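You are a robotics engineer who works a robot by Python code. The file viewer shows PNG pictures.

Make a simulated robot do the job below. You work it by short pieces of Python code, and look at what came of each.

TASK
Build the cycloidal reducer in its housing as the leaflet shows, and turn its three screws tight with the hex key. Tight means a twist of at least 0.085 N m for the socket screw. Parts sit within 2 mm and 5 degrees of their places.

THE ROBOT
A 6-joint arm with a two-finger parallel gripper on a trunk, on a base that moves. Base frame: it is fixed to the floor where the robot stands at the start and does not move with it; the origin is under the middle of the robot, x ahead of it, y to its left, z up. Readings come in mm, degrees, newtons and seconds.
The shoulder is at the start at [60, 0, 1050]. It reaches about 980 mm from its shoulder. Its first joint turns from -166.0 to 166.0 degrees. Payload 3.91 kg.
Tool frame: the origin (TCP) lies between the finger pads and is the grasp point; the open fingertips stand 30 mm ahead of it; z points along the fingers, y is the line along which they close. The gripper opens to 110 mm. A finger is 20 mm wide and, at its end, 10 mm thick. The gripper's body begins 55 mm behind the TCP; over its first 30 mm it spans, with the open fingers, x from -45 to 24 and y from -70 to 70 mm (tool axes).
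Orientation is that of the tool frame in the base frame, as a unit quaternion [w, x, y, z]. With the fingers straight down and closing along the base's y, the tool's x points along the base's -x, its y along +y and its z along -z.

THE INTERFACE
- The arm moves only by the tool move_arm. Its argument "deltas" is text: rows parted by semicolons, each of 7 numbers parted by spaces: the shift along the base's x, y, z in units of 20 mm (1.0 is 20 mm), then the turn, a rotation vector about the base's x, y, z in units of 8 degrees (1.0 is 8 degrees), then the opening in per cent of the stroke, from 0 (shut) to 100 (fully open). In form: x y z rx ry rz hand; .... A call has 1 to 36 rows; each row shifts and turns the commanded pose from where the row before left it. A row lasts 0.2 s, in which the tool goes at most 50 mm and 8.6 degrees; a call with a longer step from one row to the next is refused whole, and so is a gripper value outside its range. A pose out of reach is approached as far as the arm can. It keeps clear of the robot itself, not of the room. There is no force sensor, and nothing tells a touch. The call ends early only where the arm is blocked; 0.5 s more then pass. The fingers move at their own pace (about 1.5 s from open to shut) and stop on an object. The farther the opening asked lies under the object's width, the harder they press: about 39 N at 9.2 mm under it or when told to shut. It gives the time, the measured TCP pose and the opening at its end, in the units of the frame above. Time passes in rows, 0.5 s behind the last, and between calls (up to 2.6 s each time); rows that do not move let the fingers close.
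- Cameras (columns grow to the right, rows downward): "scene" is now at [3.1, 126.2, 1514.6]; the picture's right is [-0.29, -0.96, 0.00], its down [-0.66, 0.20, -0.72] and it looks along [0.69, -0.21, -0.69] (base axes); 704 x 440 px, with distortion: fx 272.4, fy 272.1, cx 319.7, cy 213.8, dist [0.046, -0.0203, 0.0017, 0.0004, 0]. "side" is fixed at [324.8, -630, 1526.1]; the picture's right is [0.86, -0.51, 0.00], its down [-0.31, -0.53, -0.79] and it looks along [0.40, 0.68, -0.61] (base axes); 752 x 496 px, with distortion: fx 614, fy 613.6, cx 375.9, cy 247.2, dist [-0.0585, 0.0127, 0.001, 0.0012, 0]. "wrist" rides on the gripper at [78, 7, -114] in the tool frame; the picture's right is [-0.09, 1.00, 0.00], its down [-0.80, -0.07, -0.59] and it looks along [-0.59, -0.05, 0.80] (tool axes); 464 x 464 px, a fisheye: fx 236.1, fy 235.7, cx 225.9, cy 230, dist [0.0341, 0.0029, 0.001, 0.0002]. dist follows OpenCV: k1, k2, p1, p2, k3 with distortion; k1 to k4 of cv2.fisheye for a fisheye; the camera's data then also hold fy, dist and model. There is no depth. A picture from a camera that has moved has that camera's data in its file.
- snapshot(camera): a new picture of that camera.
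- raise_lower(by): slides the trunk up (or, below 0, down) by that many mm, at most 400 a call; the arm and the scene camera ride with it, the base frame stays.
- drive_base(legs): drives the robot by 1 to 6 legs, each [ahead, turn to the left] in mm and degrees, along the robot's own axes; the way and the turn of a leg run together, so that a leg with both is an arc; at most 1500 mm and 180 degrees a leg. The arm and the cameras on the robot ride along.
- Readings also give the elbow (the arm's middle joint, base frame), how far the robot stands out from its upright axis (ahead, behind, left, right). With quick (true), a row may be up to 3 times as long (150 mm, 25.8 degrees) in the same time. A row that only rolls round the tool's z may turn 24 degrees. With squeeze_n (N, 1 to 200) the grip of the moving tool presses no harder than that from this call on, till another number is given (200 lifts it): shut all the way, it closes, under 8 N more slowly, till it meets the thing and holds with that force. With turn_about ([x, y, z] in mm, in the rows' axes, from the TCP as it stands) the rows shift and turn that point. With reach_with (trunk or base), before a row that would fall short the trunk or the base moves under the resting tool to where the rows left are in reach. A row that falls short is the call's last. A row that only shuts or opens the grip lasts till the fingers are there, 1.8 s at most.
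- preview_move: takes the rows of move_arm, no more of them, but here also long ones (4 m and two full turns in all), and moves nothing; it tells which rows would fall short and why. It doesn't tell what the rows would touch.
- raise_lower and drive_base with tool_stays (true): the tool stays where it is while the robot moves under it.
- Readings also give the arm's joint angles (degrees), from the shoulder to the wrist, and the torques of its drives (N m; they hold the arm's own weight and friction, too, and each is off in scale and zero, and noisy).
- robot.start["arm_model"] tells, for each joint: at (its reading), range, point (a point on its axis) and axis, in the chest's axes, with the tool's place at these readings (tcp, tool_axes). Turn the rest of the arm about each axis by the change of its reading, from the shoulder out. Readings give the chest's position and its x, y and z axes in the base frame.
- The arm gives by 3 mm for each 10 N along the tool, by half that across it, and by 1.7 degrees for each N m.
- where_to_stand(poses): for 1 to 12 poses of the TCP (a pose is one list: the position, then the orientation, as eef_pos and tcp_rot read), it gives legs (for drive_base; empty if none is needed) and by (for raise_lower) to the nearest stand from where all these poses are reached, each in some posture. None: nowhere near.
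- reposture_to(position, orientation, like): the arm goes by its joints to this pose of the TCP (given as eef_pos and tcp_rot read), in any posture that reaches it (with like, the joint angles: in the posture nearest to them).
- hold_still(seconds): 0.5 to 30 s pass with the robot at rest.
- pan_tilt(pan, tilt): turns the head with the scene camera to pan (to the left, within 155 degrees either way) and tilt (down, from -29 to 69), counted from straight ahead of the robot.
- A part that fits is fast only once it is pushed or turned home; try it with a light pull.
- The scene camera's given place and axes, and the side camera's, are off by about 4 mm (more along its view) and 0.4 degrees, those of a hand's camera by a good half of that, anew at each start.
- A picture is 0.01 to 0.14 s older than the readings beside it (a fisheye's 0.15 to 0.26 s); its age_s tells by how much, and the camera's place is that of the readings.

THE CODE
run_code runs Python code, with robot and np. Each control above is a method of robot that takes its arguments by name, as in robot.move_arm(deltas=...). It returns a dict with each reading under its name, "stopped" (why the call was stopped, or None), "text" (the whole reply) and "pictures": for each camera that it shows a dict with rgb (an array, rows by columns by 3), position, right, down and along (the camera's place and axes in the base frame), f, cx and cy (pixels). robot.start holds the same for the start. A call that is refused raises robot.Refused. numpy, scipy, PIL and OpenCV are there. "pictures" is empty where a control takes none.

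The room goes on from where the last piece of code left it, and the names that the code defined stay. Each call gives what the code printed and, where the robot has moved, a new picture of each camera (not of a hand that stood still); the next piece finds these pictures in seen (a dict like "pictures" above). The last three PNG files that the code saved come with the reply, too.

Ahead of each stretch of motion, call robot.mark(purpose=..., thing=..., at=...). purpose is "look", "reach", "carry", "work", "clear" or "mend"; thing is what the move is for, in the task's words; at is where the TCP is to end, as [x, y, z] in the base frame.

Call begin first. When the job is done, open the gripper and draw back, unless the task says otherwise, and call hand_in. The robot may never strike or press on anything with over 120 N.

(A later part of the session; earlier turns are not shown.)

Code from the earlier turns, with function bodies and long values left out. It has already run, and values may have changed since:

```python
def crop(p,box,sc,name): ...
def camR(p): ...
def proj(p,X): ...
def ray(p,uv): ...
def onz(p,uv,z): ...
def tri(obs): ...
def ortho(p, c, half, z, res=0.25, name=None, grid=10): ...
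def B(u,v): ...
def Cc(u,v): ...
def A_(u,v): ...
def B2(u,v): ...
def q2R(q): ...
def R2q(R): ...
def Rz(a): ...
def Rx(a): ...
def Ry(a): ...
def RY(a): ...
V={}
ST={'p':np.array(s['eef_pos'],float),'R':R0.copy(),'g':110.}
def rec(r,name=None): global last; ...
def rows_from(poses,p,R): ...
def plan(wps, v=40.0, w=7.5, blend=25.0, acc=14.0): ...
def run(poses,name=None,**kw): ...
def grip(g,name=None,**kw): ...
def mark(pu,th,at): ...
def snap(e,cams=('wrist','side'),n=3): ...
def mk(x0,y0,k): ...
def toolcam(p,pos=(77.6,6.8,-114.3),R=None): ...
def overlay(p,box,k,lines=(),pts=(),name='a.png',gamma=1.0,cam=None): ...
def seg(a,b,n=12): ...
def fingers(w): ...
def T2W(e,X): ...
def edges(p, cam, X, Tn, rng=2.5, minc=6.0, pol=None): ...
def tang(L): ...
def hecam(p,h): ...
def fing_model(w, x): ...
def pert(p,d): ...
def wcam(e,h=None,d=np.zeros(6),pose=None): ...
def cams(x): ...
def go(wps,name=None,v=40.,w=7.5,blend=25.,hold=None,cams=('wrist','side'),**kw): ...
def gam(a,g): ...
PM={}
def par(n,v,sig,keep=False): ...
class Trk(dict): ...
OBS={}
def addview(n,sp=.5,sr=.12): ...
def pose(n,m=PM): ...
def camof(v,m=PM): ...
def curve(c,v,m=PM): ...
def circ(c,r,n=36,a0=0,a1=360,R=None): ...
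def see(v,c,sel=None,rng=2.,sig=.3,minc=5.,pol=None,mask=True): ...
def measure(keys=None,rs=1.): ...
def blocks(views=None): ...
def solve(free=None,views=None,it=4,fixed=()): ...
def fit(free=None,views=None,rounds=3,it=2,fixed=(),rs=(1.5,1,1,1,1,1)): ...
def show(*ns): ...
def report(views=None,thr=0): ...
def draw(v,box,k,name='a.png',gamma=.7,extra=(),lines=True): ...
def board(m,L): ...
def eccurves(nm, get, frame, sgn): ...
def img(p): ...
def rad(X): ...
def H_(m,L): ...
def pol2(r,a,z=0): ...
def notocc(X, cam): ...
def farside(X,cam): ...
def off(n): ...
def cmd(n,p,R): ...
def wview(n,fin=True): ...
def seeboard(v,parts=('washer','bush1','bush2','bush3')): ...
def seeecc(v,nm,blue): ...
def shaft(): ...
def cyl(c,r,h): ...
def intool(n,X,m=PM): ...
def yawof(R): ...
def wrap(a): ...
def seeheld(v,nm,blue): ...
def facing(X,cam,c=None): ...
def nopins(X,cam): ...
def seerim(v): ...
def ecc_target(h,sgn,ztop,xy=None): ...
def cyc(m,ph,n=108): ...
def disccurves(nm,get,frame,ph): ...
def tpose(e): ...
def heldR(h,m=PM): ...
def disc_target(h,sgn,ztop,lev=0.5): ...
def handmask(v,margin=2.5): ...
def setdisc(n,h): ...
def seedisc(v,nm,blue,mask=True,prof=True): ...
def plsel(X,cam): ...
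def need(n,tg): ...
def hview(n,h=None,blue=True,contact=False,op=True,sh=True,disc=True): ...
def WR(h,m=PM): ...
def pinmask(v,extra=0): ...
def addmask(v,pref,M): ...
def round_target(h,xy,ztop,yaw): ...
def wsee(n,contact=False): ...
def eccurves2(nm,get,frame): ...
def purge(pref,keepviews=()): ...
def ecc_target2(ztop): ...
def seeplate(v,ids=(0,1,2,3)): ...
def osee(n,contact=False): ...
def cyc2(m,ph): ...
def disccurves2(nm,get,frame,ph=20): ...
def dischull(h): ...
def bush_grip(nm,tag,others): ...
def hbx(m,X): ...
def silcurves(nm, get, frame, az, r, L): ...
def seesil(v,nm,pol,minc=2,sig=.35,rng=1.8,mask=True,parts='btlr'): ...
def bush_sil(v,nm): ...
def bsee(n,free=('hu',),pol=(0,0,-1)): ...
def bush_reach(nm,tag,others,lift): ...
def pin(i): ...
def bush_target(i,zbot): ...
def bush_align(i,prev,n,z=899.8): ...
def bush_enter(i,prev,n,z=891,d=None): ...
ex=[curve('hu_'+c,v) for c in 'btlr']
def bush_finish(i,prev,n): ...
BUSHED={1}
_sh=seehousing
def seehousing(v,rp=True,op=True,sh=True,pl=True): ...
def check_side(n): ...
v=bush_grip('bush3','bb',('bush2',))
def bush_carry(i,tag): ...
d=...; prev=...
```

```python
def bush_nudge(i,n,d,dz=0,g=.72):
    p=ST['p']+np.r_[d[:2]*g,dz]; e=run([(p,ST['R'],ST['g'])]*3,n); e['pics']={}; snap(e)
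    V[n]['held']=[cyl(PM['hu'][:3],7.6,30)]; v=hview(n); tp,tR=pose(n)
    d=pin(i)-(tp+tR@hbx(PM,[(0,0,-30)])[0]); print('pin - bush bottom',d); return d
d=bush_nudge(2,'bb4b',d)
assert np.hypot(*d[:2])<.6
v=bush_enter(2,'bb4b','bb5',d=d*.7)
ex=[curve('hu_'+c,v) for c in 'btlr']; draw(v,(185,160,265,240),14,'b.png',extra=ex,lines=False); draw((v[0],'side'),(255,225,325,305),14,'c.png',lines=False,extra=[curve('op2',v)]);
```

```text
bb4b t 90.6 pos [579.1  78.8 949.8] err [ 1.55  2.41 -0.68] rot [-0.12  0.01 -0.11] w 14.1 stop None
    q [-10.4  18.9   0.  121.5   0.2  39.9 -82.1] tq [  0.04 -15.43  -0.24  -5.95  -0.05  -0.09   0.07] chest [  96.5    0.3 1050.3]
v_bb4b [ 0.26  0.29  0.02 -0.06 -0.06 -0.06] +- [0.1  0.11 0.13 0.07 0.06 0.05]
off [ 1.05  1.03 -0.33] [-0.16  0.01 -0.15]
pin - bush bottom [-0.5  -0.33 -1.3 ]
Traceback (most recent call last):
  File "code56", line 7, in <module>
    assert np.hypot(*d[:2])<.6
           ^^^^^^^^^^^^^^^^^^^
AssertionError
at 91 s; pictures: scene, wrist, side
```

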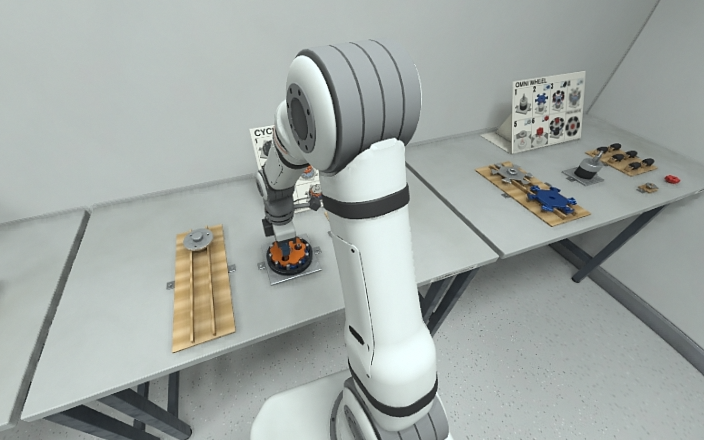

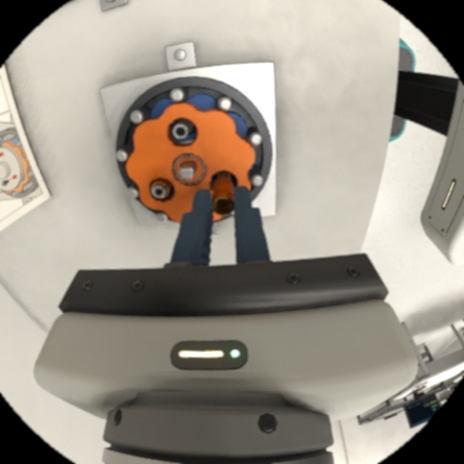

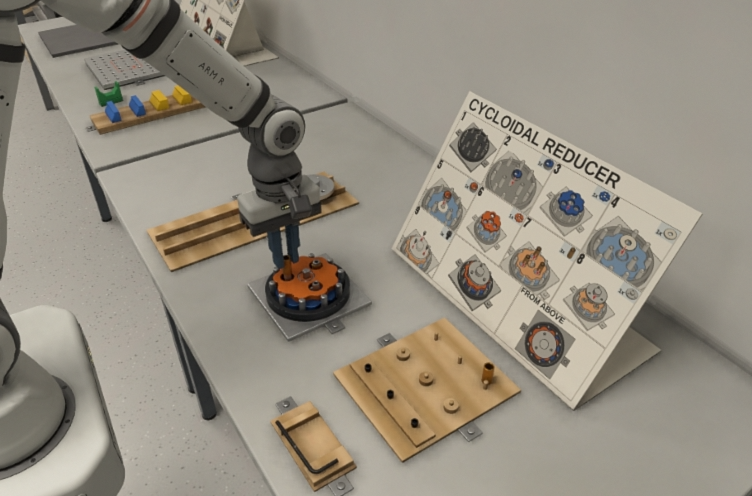

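```python
v=bush_enter(2,'bb4b','bb5',d=np.array([-.25,-.08,0]))
ex=[curve('hu_'+c,v) for c in 'btlr']; draw(v,(185,160,265,240),14,'b.png',extra=ex,lines=False); draw((v[0],'side'),(255,225,325,305),14,'c.png',lines=False,extra=[curve('op2',v)]);
```

```text
bb5 t 91.9 pos [578.7  76.8 940.8] err [ 1.35  0.47 -1.27] rot [-0.12  0.17 -0.11] w 14.1 stop None
    q [-10.4  19.7   0.  121.9   0.2  38.7 -82.2] tq [  0.04 -15.92  -0.32  -6.23  -0.01  -0.06   0.06] chest [  96.5    0.3 1050.3]
v_bb5 [ 0.03  0.52  0.99 -0.09 -0.09 -0.05] +- [0.09 0.1  0.13 0.07 0.06 0.05]
off [ 0.87  0.66 -0.09] [-0.22  0.   -0.19]
pin - bush bottom [-0.14  0.15  6.88]
at 92 s; pictures: scene, wrist, side, b.png, c.png
```

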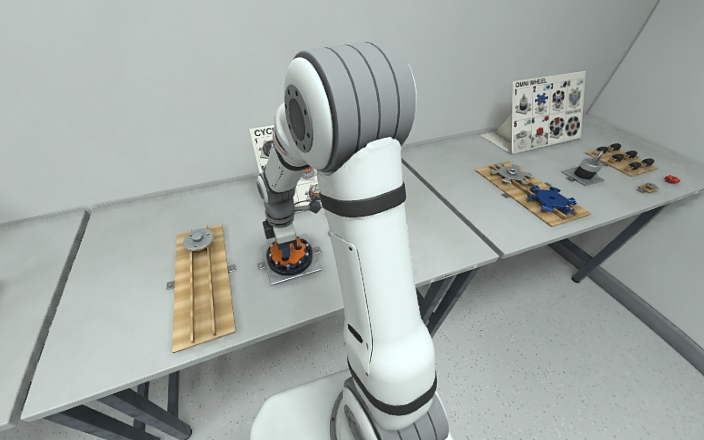

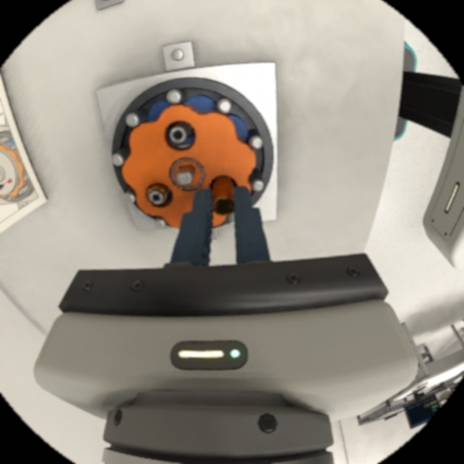

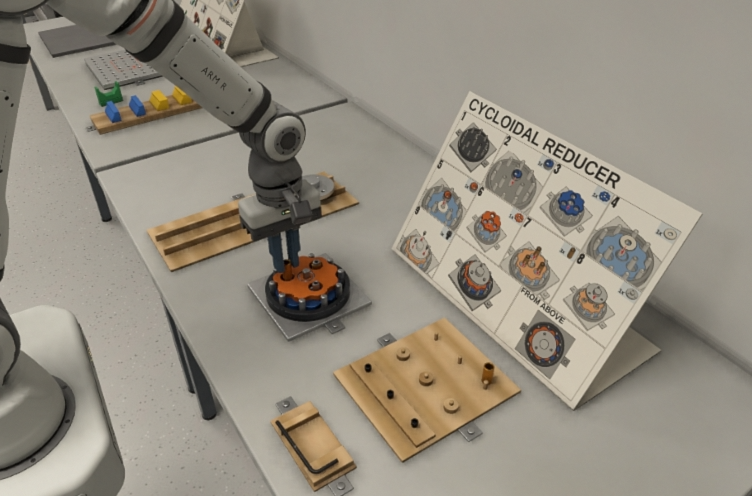

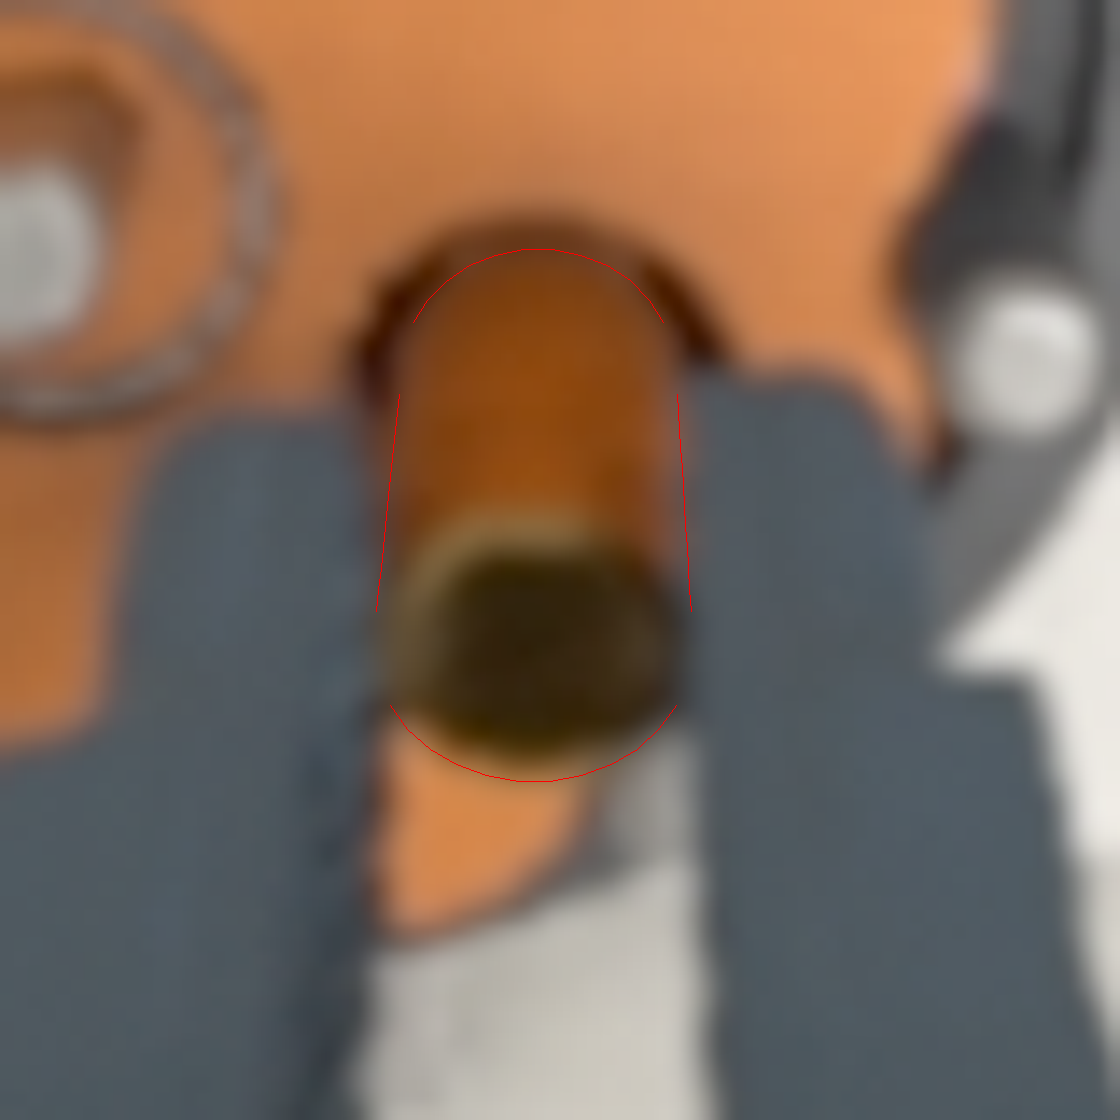

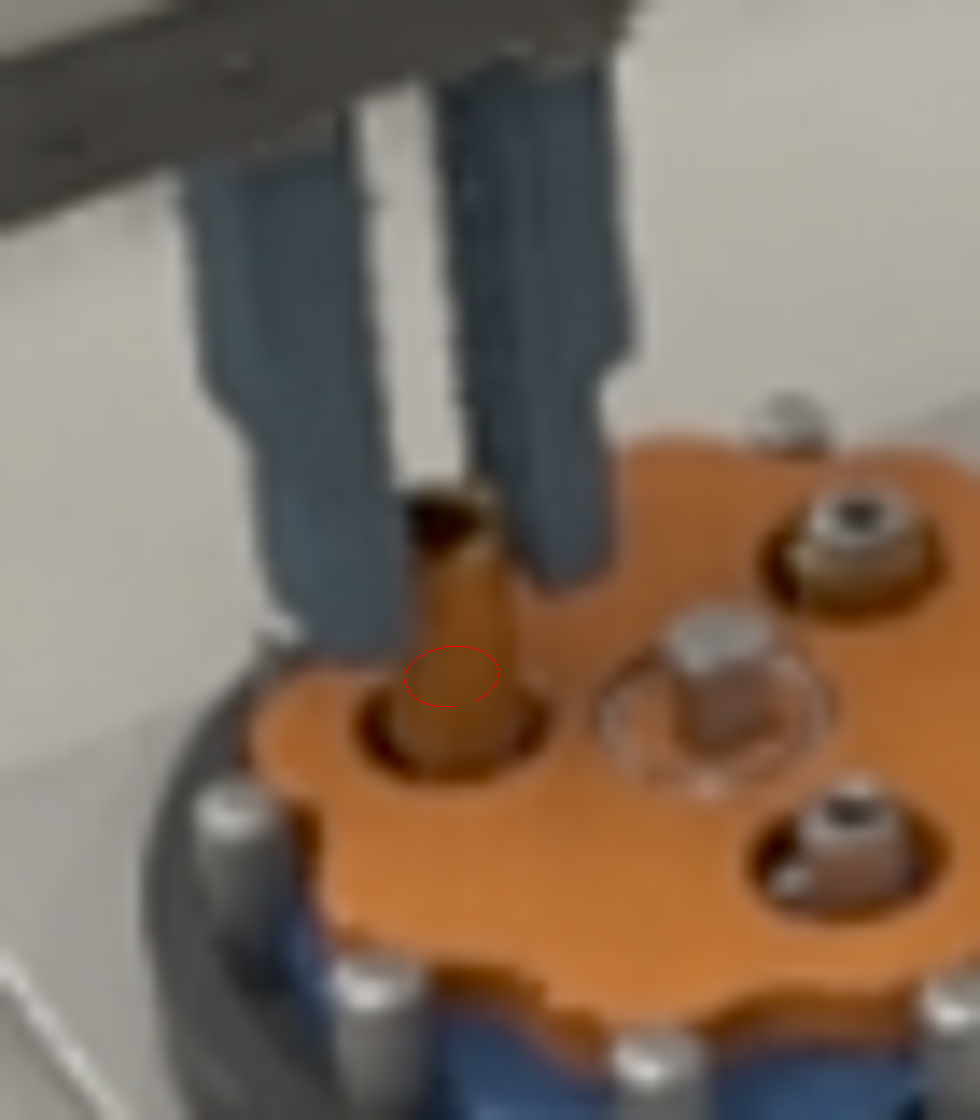

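```python
BUSHED.add(2); bush_finish(2,'bb5','bb6')
```

```text
None t 93.2 pos [578.8  77.5 920.9] err [1.45 1.17 0.61] rot [-0.04  0.09 -0.28] w 14.1 stop None
    q [-10.4  22.1   0.  122.7   0.2  35.5 -82.2] tq [ -0.24 -15.44  -0.25  -6.07  -0.06  -0.05   0.08] chest [  96.6    0.4 1050.3]
bb6 t 94.2 pos [579.   77.6 920.7] err [1.65 1.27 0.41] rot [-0.04  0.09 -0.28] w 22.1 stop None
    q [-10.4  22.2   0.  122.7   0.2  35.5 -82.2] tq [  0.11 -16.01  -0.1   -5.79   0.02   0.01   0.02] chest [  96.6    0.3 1050.3]
v_bb6 [ 0.22  0.52 -0.19 -0.13 -0.01  0.01] +- [0.09 0.09 0.12 0.08 0.07 0.05]
off [ 0.98  0.62 -0.13] [-0.21  0.07 -0.18]
at 94 s; pictures: scene, wrist, side, b.png, c.png
```

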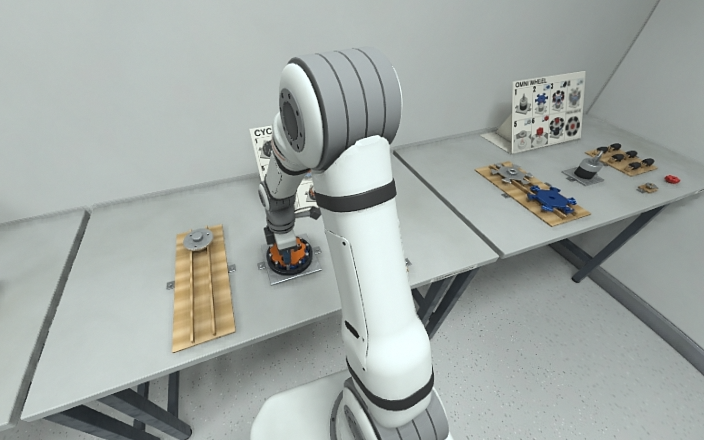

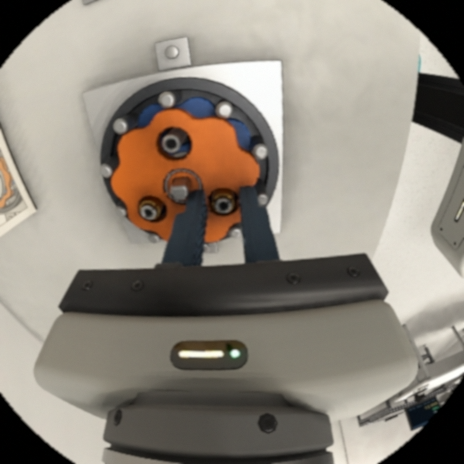

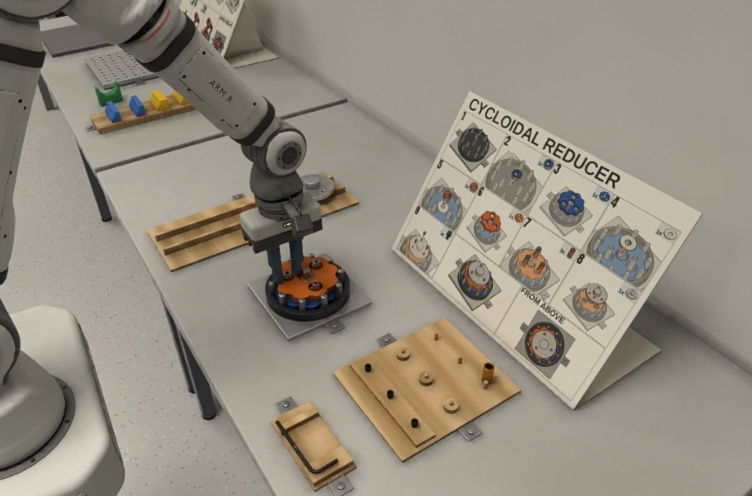

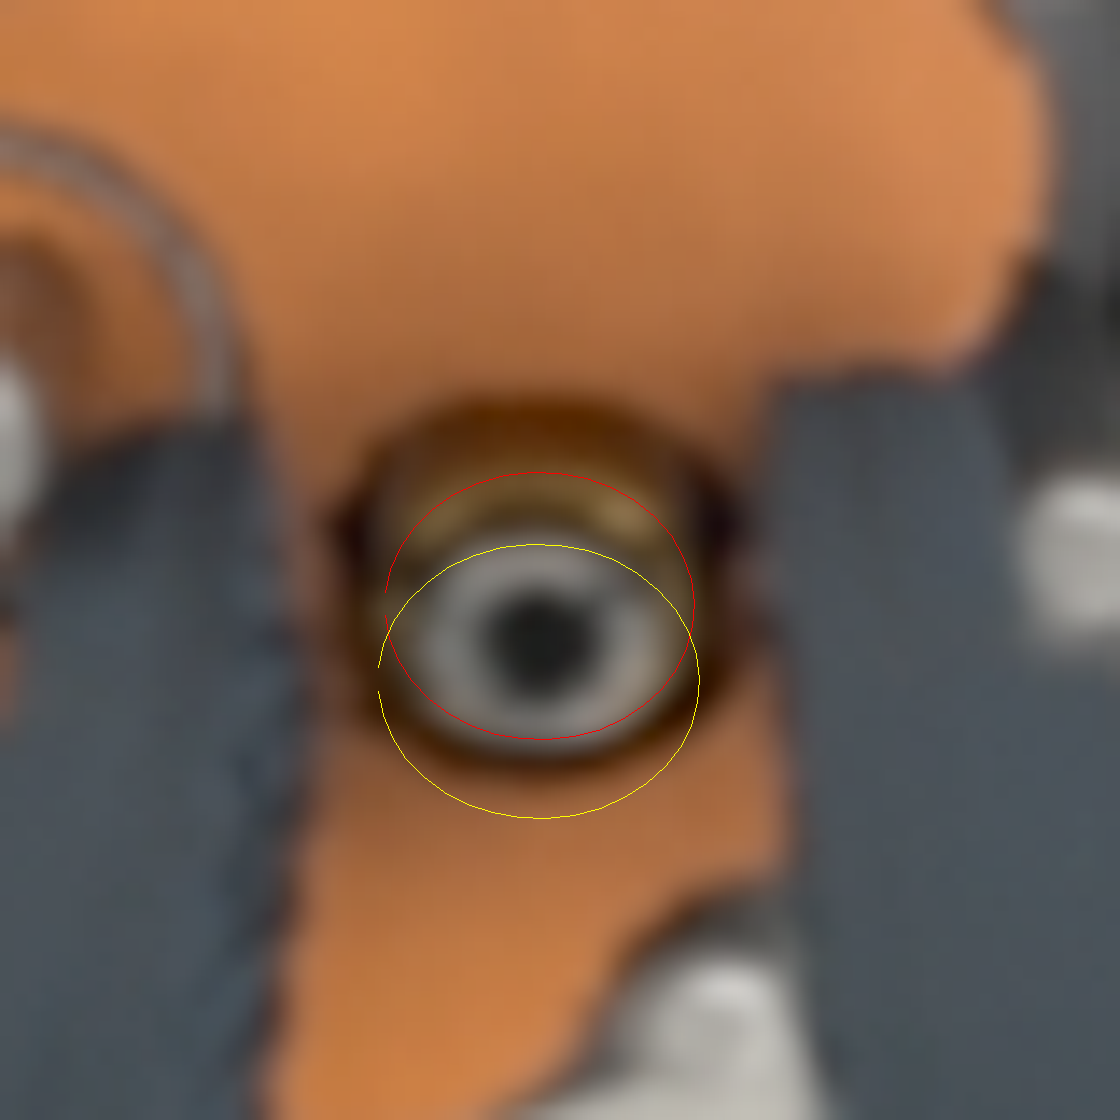

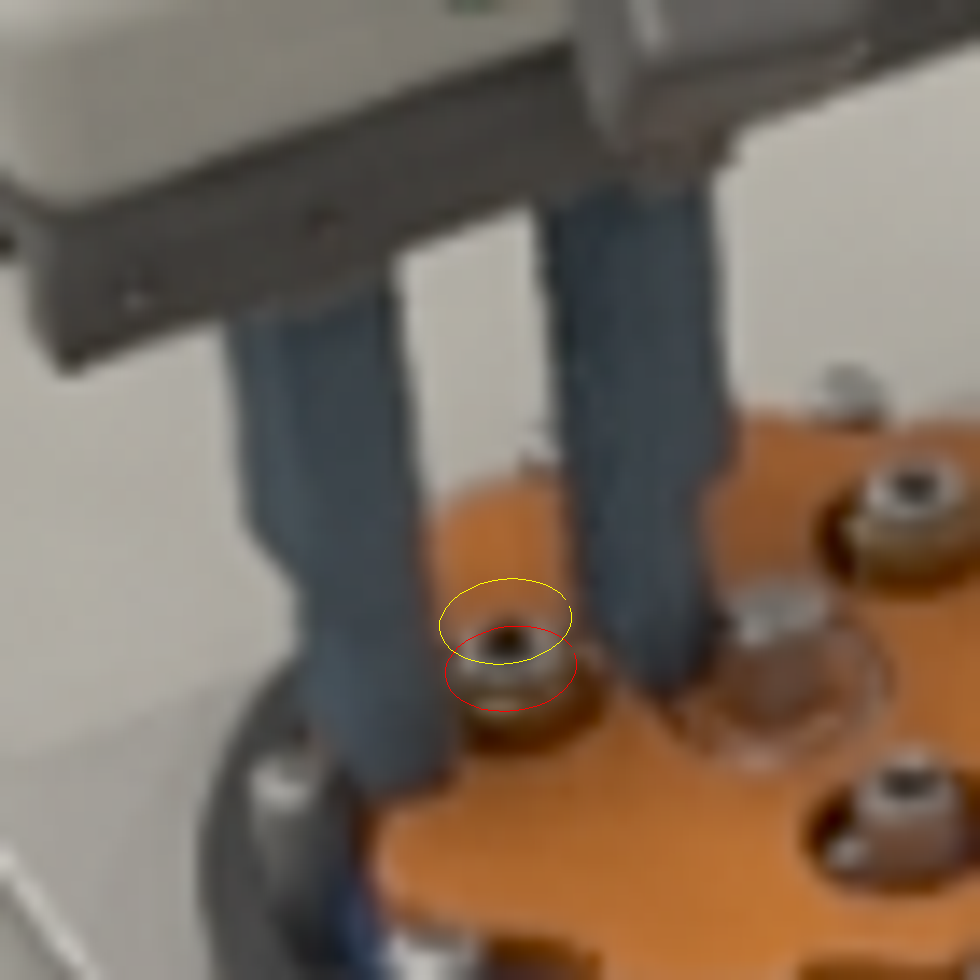

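```python
v=bush_reach('bush2','bc',(),22); draw(v,(150,130,300,260),8,'b.png')
assert np.hypot(*(PM['bush2'][:2]-[738.2,-228.1]))<1
v=bush_grip('bush2','bc',()); draw(v,(165,140,285,260),10);
```

```text
bc1 t 97.2 pos [ 738.3 -228.1  923.5] err [ 0.06  0.72 -0.5 ] rot [-0.08 -0.08 -0.11] w 27.0 stop None
    q [  21.5   43.4    0.    82.5    0.    54.1 -114.1] tq [ -0.09 -24.56  -0.36  -7.62  -0.06   0.06   0.03] chest [  96.6    0.3 1050.3]
bush2 [ 738.46 -228.41  885.4 ] moved [ 0.22 -0.29  0.14] (array([-0.74, -0.29, -0.96]), array([ 0.01, -0.03, -0.11]))
bc2 t 99.3 pos [ 739.1 -226.4  906.1] err [-0.1   1.71 -0.27] rot [-0.07  0.05  0.19] w 14.2 stop None
    q [  21.2   44.9    0.    82.6    0.    52.5 -114.2] tq [ -0.23 -23.68  -0.16  -7.71  -0.08   0.03   0.02] chest [  96.6    0.3 1050.4]
(array([ 0.04,  0.88, -0.29]), array([ 0.07, -0.08,  0.16])) [ 1.15  0.85 20.67]
hu [ 1.02  0.44 20.69  0.    0.3  -0.59] +- [0.21 0.13 0.24 0.   0.37 0.43]
at 99 s; pictures: scene, wrist, side, b.png, a.png
```

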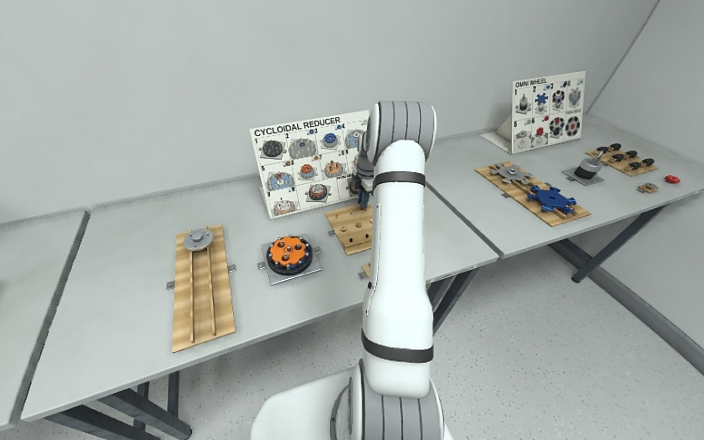

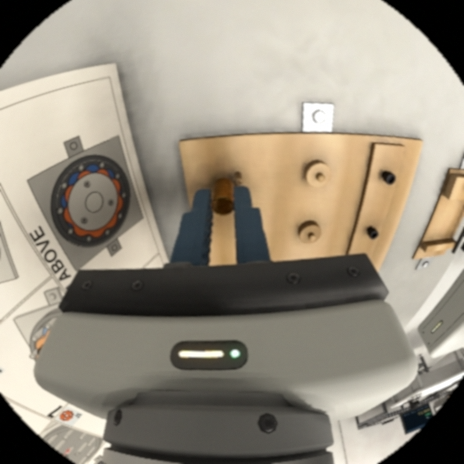

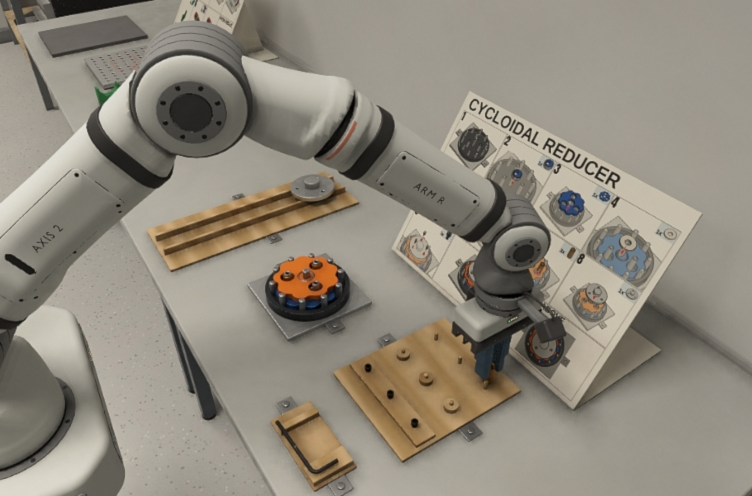

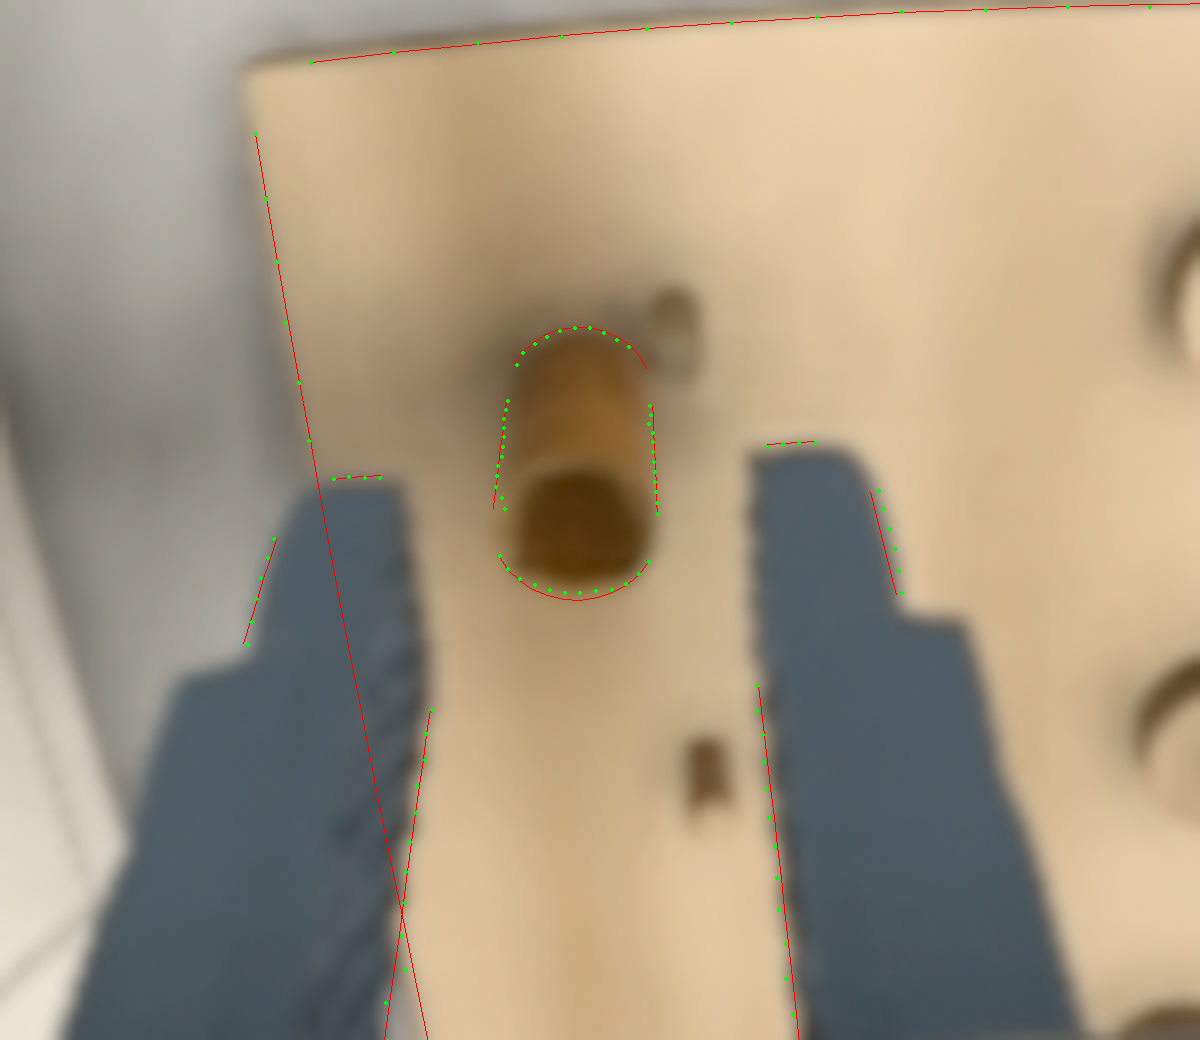

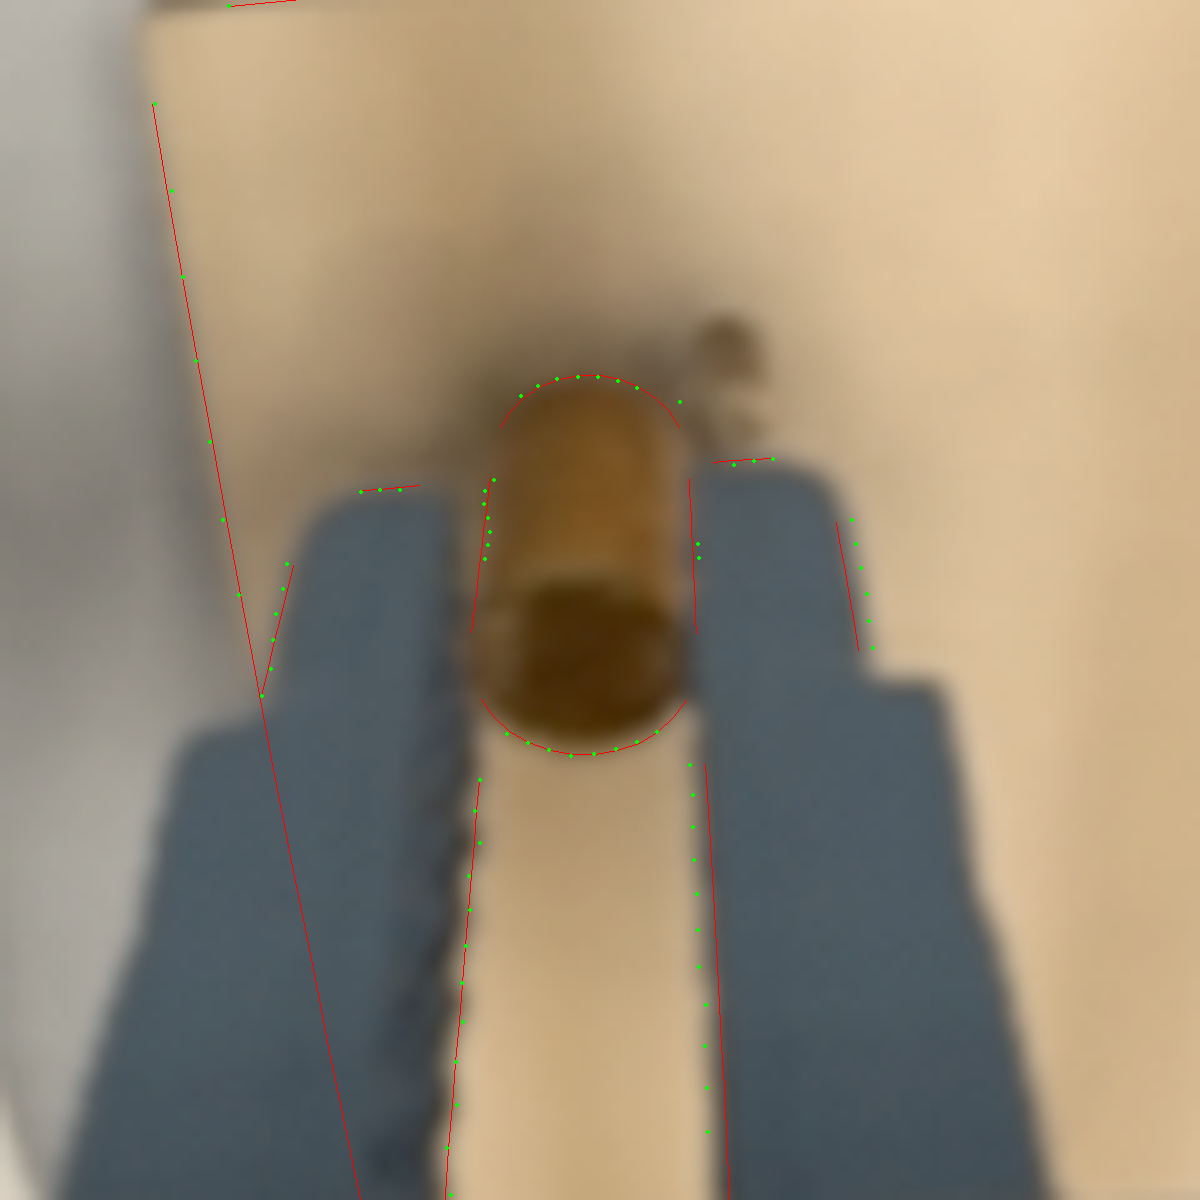

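```python
PM['hu'][1]=.28; PM['hu'][4]=.1
def bush_carry(i,tag):
    p,R=bush_target(i,901.); p=p-[.4,.85,0]; mark('carry','bush',(*p[:2],920))
    p0=ST['p'].copy(); d=p-p0; d[2]=0; d/=np.linalg.norm(d)
    n=tag+'3'; e=go([(p0+[0,0,38],None,None,18),(np.r_[(p0+d*30)[:2],974],),(p-d*12+[0,0,20],R),(p,R,None,9)],n,blend=22)
    V[n]['held']=[cyl(PM['hu'][:3],7.6,30)]; v=hview(n); tp,tR=pose(n)
    d=pin(i)-(tp+tR@hbx(PM,[(0,0,-30)])[0]); print('pin - bush bottom',d); return d
d=bush_carry(0,'bc')
assert np.hypot(*d[:2])<1.0
v=bush_enter(0,'bc3','bc5',d=d*.75)
ex=[curve('hu_'+c,v) for c in 'btlr']; draw(v,(185,160,265,240),14,'b.png',extra=ex,lines=False); draw((v[0],'side'),(280,235,350,315),14,'c.png',lines=False,extra=[curve('op0',v)]);
```

```text
bc3 t 102.6 pos [606.4  32.5 952.3] err [ 0.65 -0.18  0.61] rot [ 0.    0.   -0.11] w 14.1 stop None
    q [ -4.3  20.9   0.  117.9   0.1  41.3 -88.2] tq [ -0.15 -15.91  -0.23  -5.93  -0.03  -0.06   0.02] chest [  96.6    0.3 1050.3]
v_bc3 [-0.81  0.58 -0.51  0.04  0.24  0.38] +- [0.14 0.15 0.14 0.09 0.08 0.06]
off [-0.64  0.53 -0.12] [0.14 0.27 0.22]
pin - bush bottom [ 1.27  0.2  -2.76]
Traceback (most recent call last):
  File "code60", line 10, in <module>
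    assert np.hypot(*d[:2])<1.0
           ^^^^^^^^^^^^^^^^^^^^
AssertionError
at 103 s; pictures: scene, wrist, side
```

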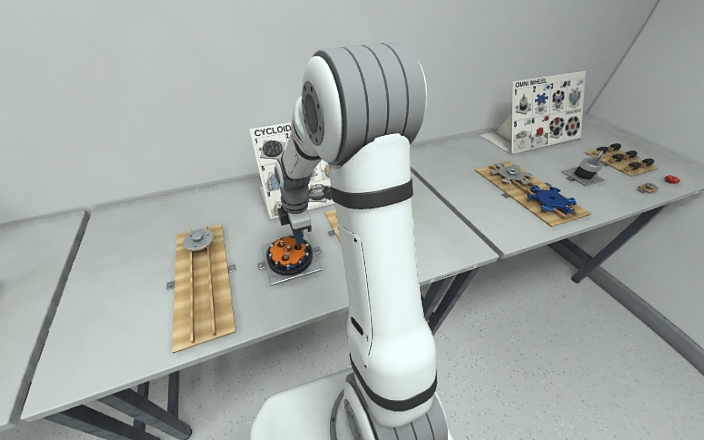

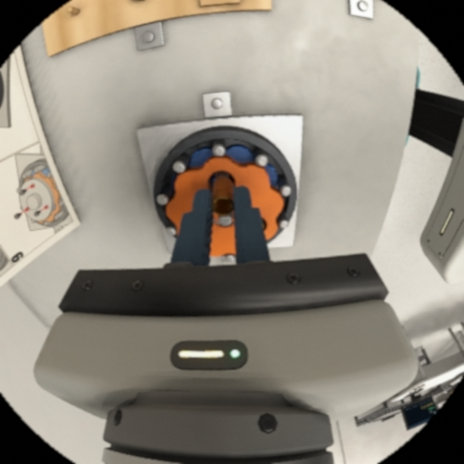

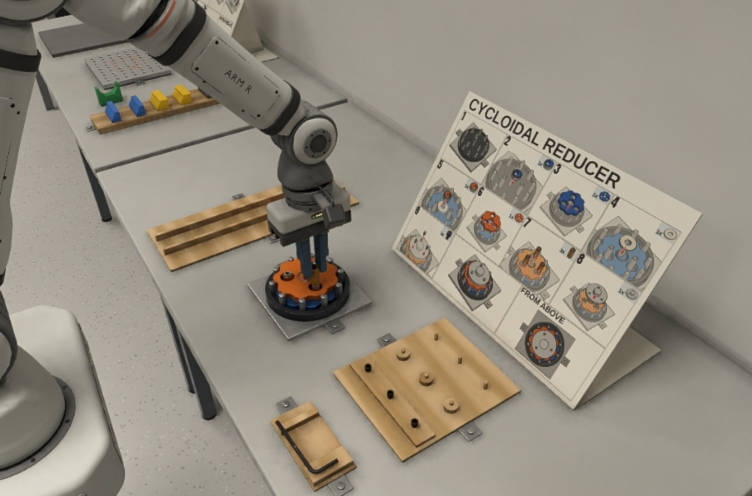

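```python
v=('bc3','wrist'); report(['bc3'],.3); draw(v,(125,80,325,270),6.5)
fit(free=['v_bc3'],views=['bc3'],rounds=4,rs=(2,1.5,1,1)); show('v_bc3'); print(off('bc3')); draw(v,(125,80,325,270),6.5,'b.png');
```

```text
(('bc3', 'wrist'), 'rp0') 12 rms 0.68
(('bc3', 'wrist'), 'rp1') 10 rms 0.55
(('bc3', 'wrist'), 'rp2') 10 rms 0.77
(('bc3', 'wrist'), 'rp3') 2 rms 0.87
(('bc3', 'wrist'), 'rp5') 4 rms 0.41
(('bc3', 'wrist'), 'rp7') 11 rms 0.69
(('bc3', 'wrist'), 'rp8') 12 rms 0.54
(('bc3', 'wrist'), 'rp9') 12 rms 0.82
(('bc3', 'wrist'), 'sh') 9 rms 0.54
(('bc3', 'wrist'), 'rim') 25 rms 0.39
(('bc3', 'wrist'), 'pl0') 22 rms 0.33
(('bc3', 'wrist'), 'pl1') 13 rms 0.47
v_bc3 [-0.81  0.58 -0.51  0.04  0.24  0.38] +- [0.14 0.15 0.14 0.09 0.08 0.06]
(array([-0.64,  0.53, -0.12]), array([0.14, 0.27, 0.22]))
at 103 s; pictures: a.png, b.png
```

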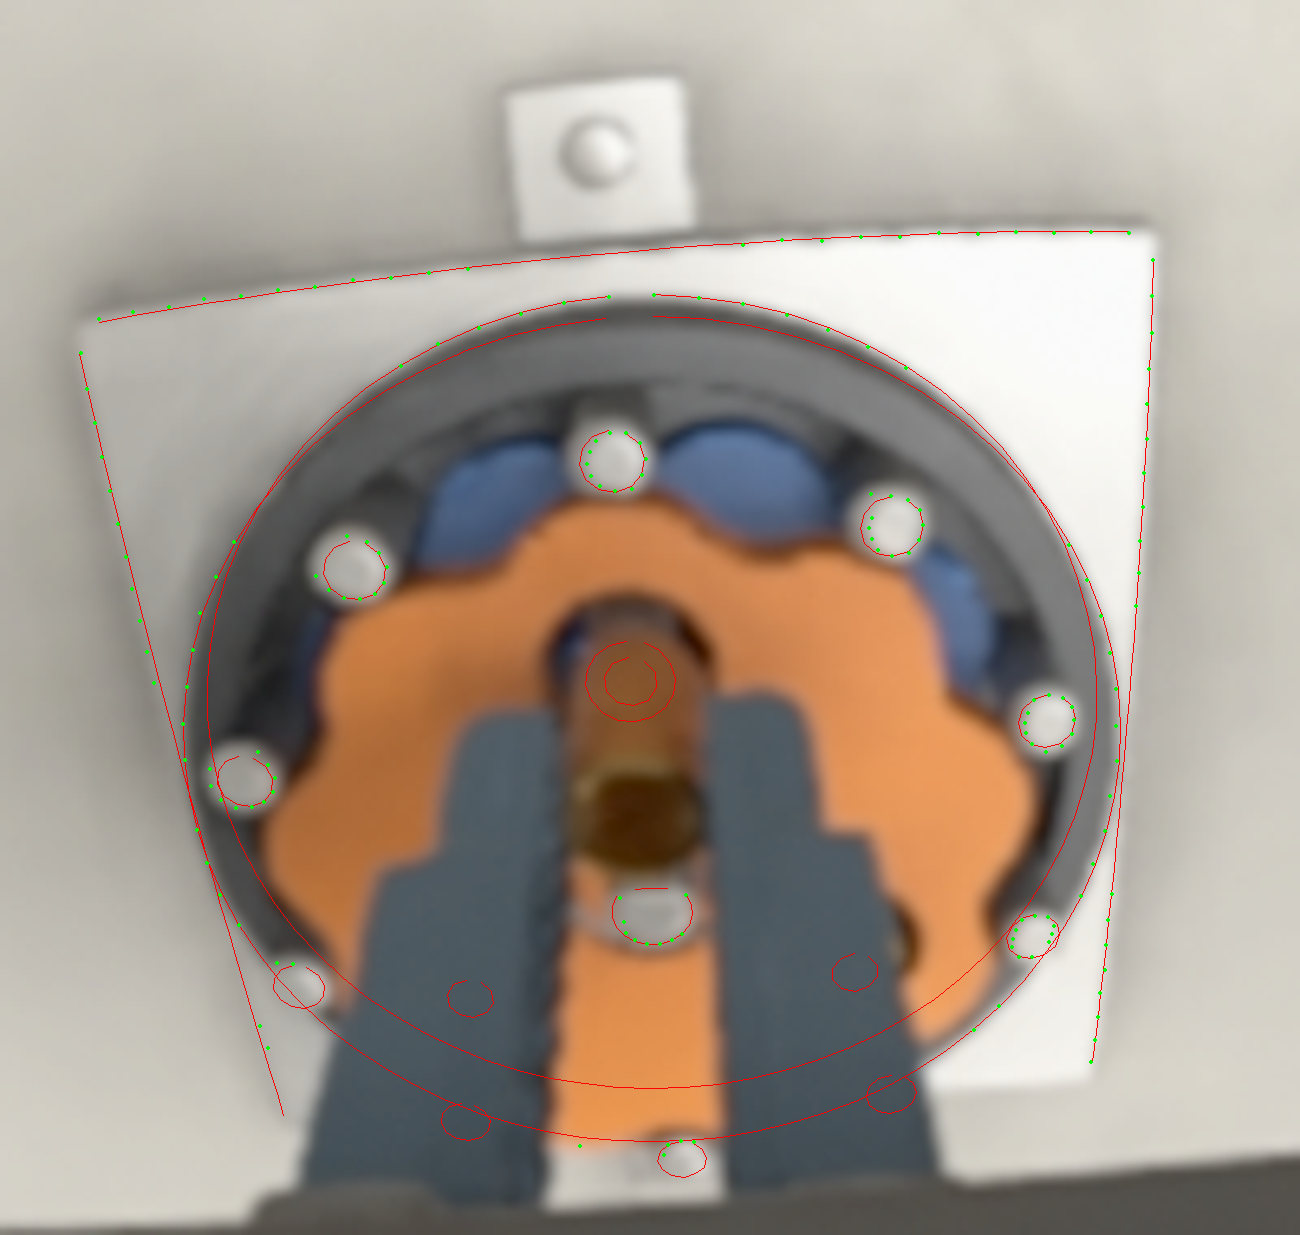

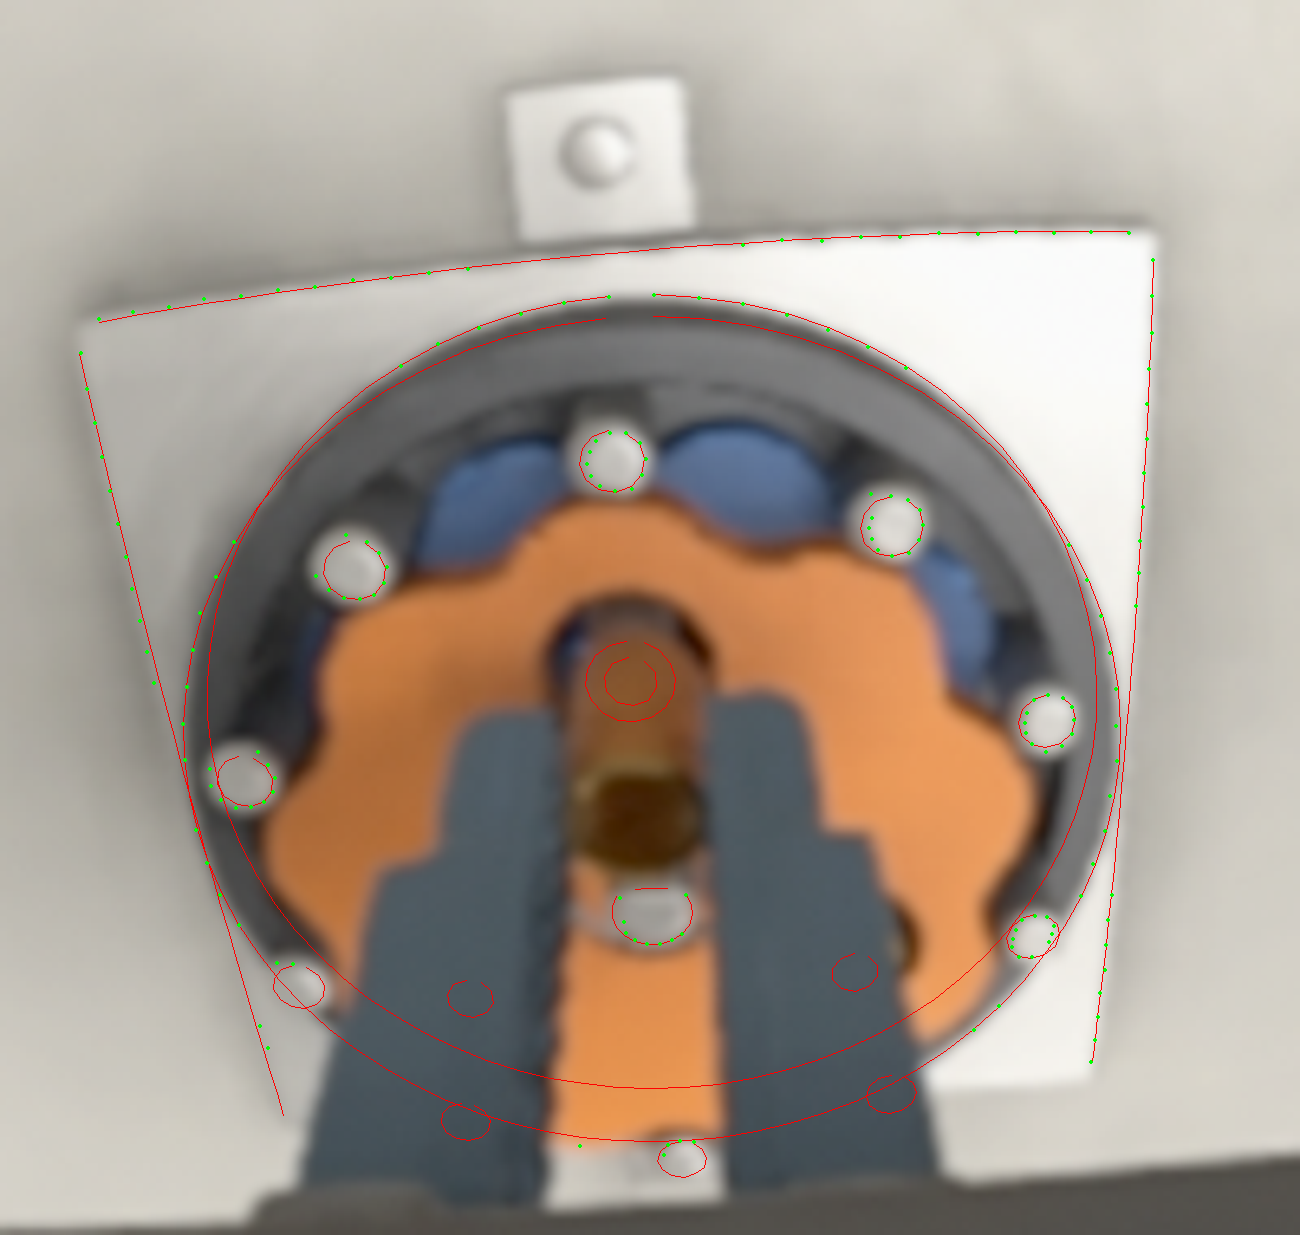

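```python
def seeplate(v,ids=(0,1,2,3)):
    cam=camof(v)
    for i in ids:
        o=Rz(PM['hs'][3]+90*i)[:,0]; u=cam['position']-PM['hs'][:3]
        if o@u/np.linalg.norm(u[:2])>-.8: see(v,'pl%d'%i,sel=plsel,sig=.5 if o@u<70 else 1.0,minc=4,pol=(.33,.33,.33),rng=2)
d=bush_nudge(0,'bc4',np.array([1.1,.1,0]),dz=-1.2)
assert np.hypot(*d[:2])<.7
v=bush_enter(0,'bc4','bc5',d=d*.6)
ex=[curve('hu_'+c,v) for c in 'btlr']; draw(v,(185,160,265,240),14,'b.png',extra=ex,lines=False); draw((v[0],'side'),(280,235,350,315),14,'c.png',lines=False,extra=[curve('op0',v)]);
```

```text
bc4 t 103.2 pos [606.8  32.7 950.6] err [ 0.26 -0.05  0.11] rot [ 0.    0.   -0.11] w 14.1 stop None
    q [ -4.3  21.2   0.  117.7   0.   41.2 -88.3] tq [  0.09 -16.61  -0.09  -6.12  -0.05  -0.09   0.07] chest [  96.5    0.3 1050.3]
v_bc4 [ 0.42  0.45 -0.21  0.03  0.23  0.01] +- [0.15 0.15 0.16 0.1  0.08 0.07]
off [ 0.22  0.17 -0.44] [ 0.1   0.3  -0.13]
pin - bush bottom [-0.35  0.52 -1.25]
bc5 t 104.5 pos [606.6  33.3 943.2] err [0.23 0.3  1.07] rot [-0.09  0.4  -0.27] w 14.1 stop None
    q [ -4.3  22.    0.  117.8   0.1  40.4 -88.3] tq [  0.24 -16.45  -0.24  -7.59  -0.04  -0.63   0.06] chest [  96.3    0.3 1050.3]
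v_bc5 [ 0.79  0.92 -0.07  0.04  0.19  0.04] +- [0.14 0.15 0.16 0.1  0.08 0.07]
off [0.37 0.46 0.58] [ 0.02  0.54 -0.15]
pin - bush bottom [-0.11  0.05  6.09]
at 105 s; pictures: scene, wrist, side, b.png, c.png
```

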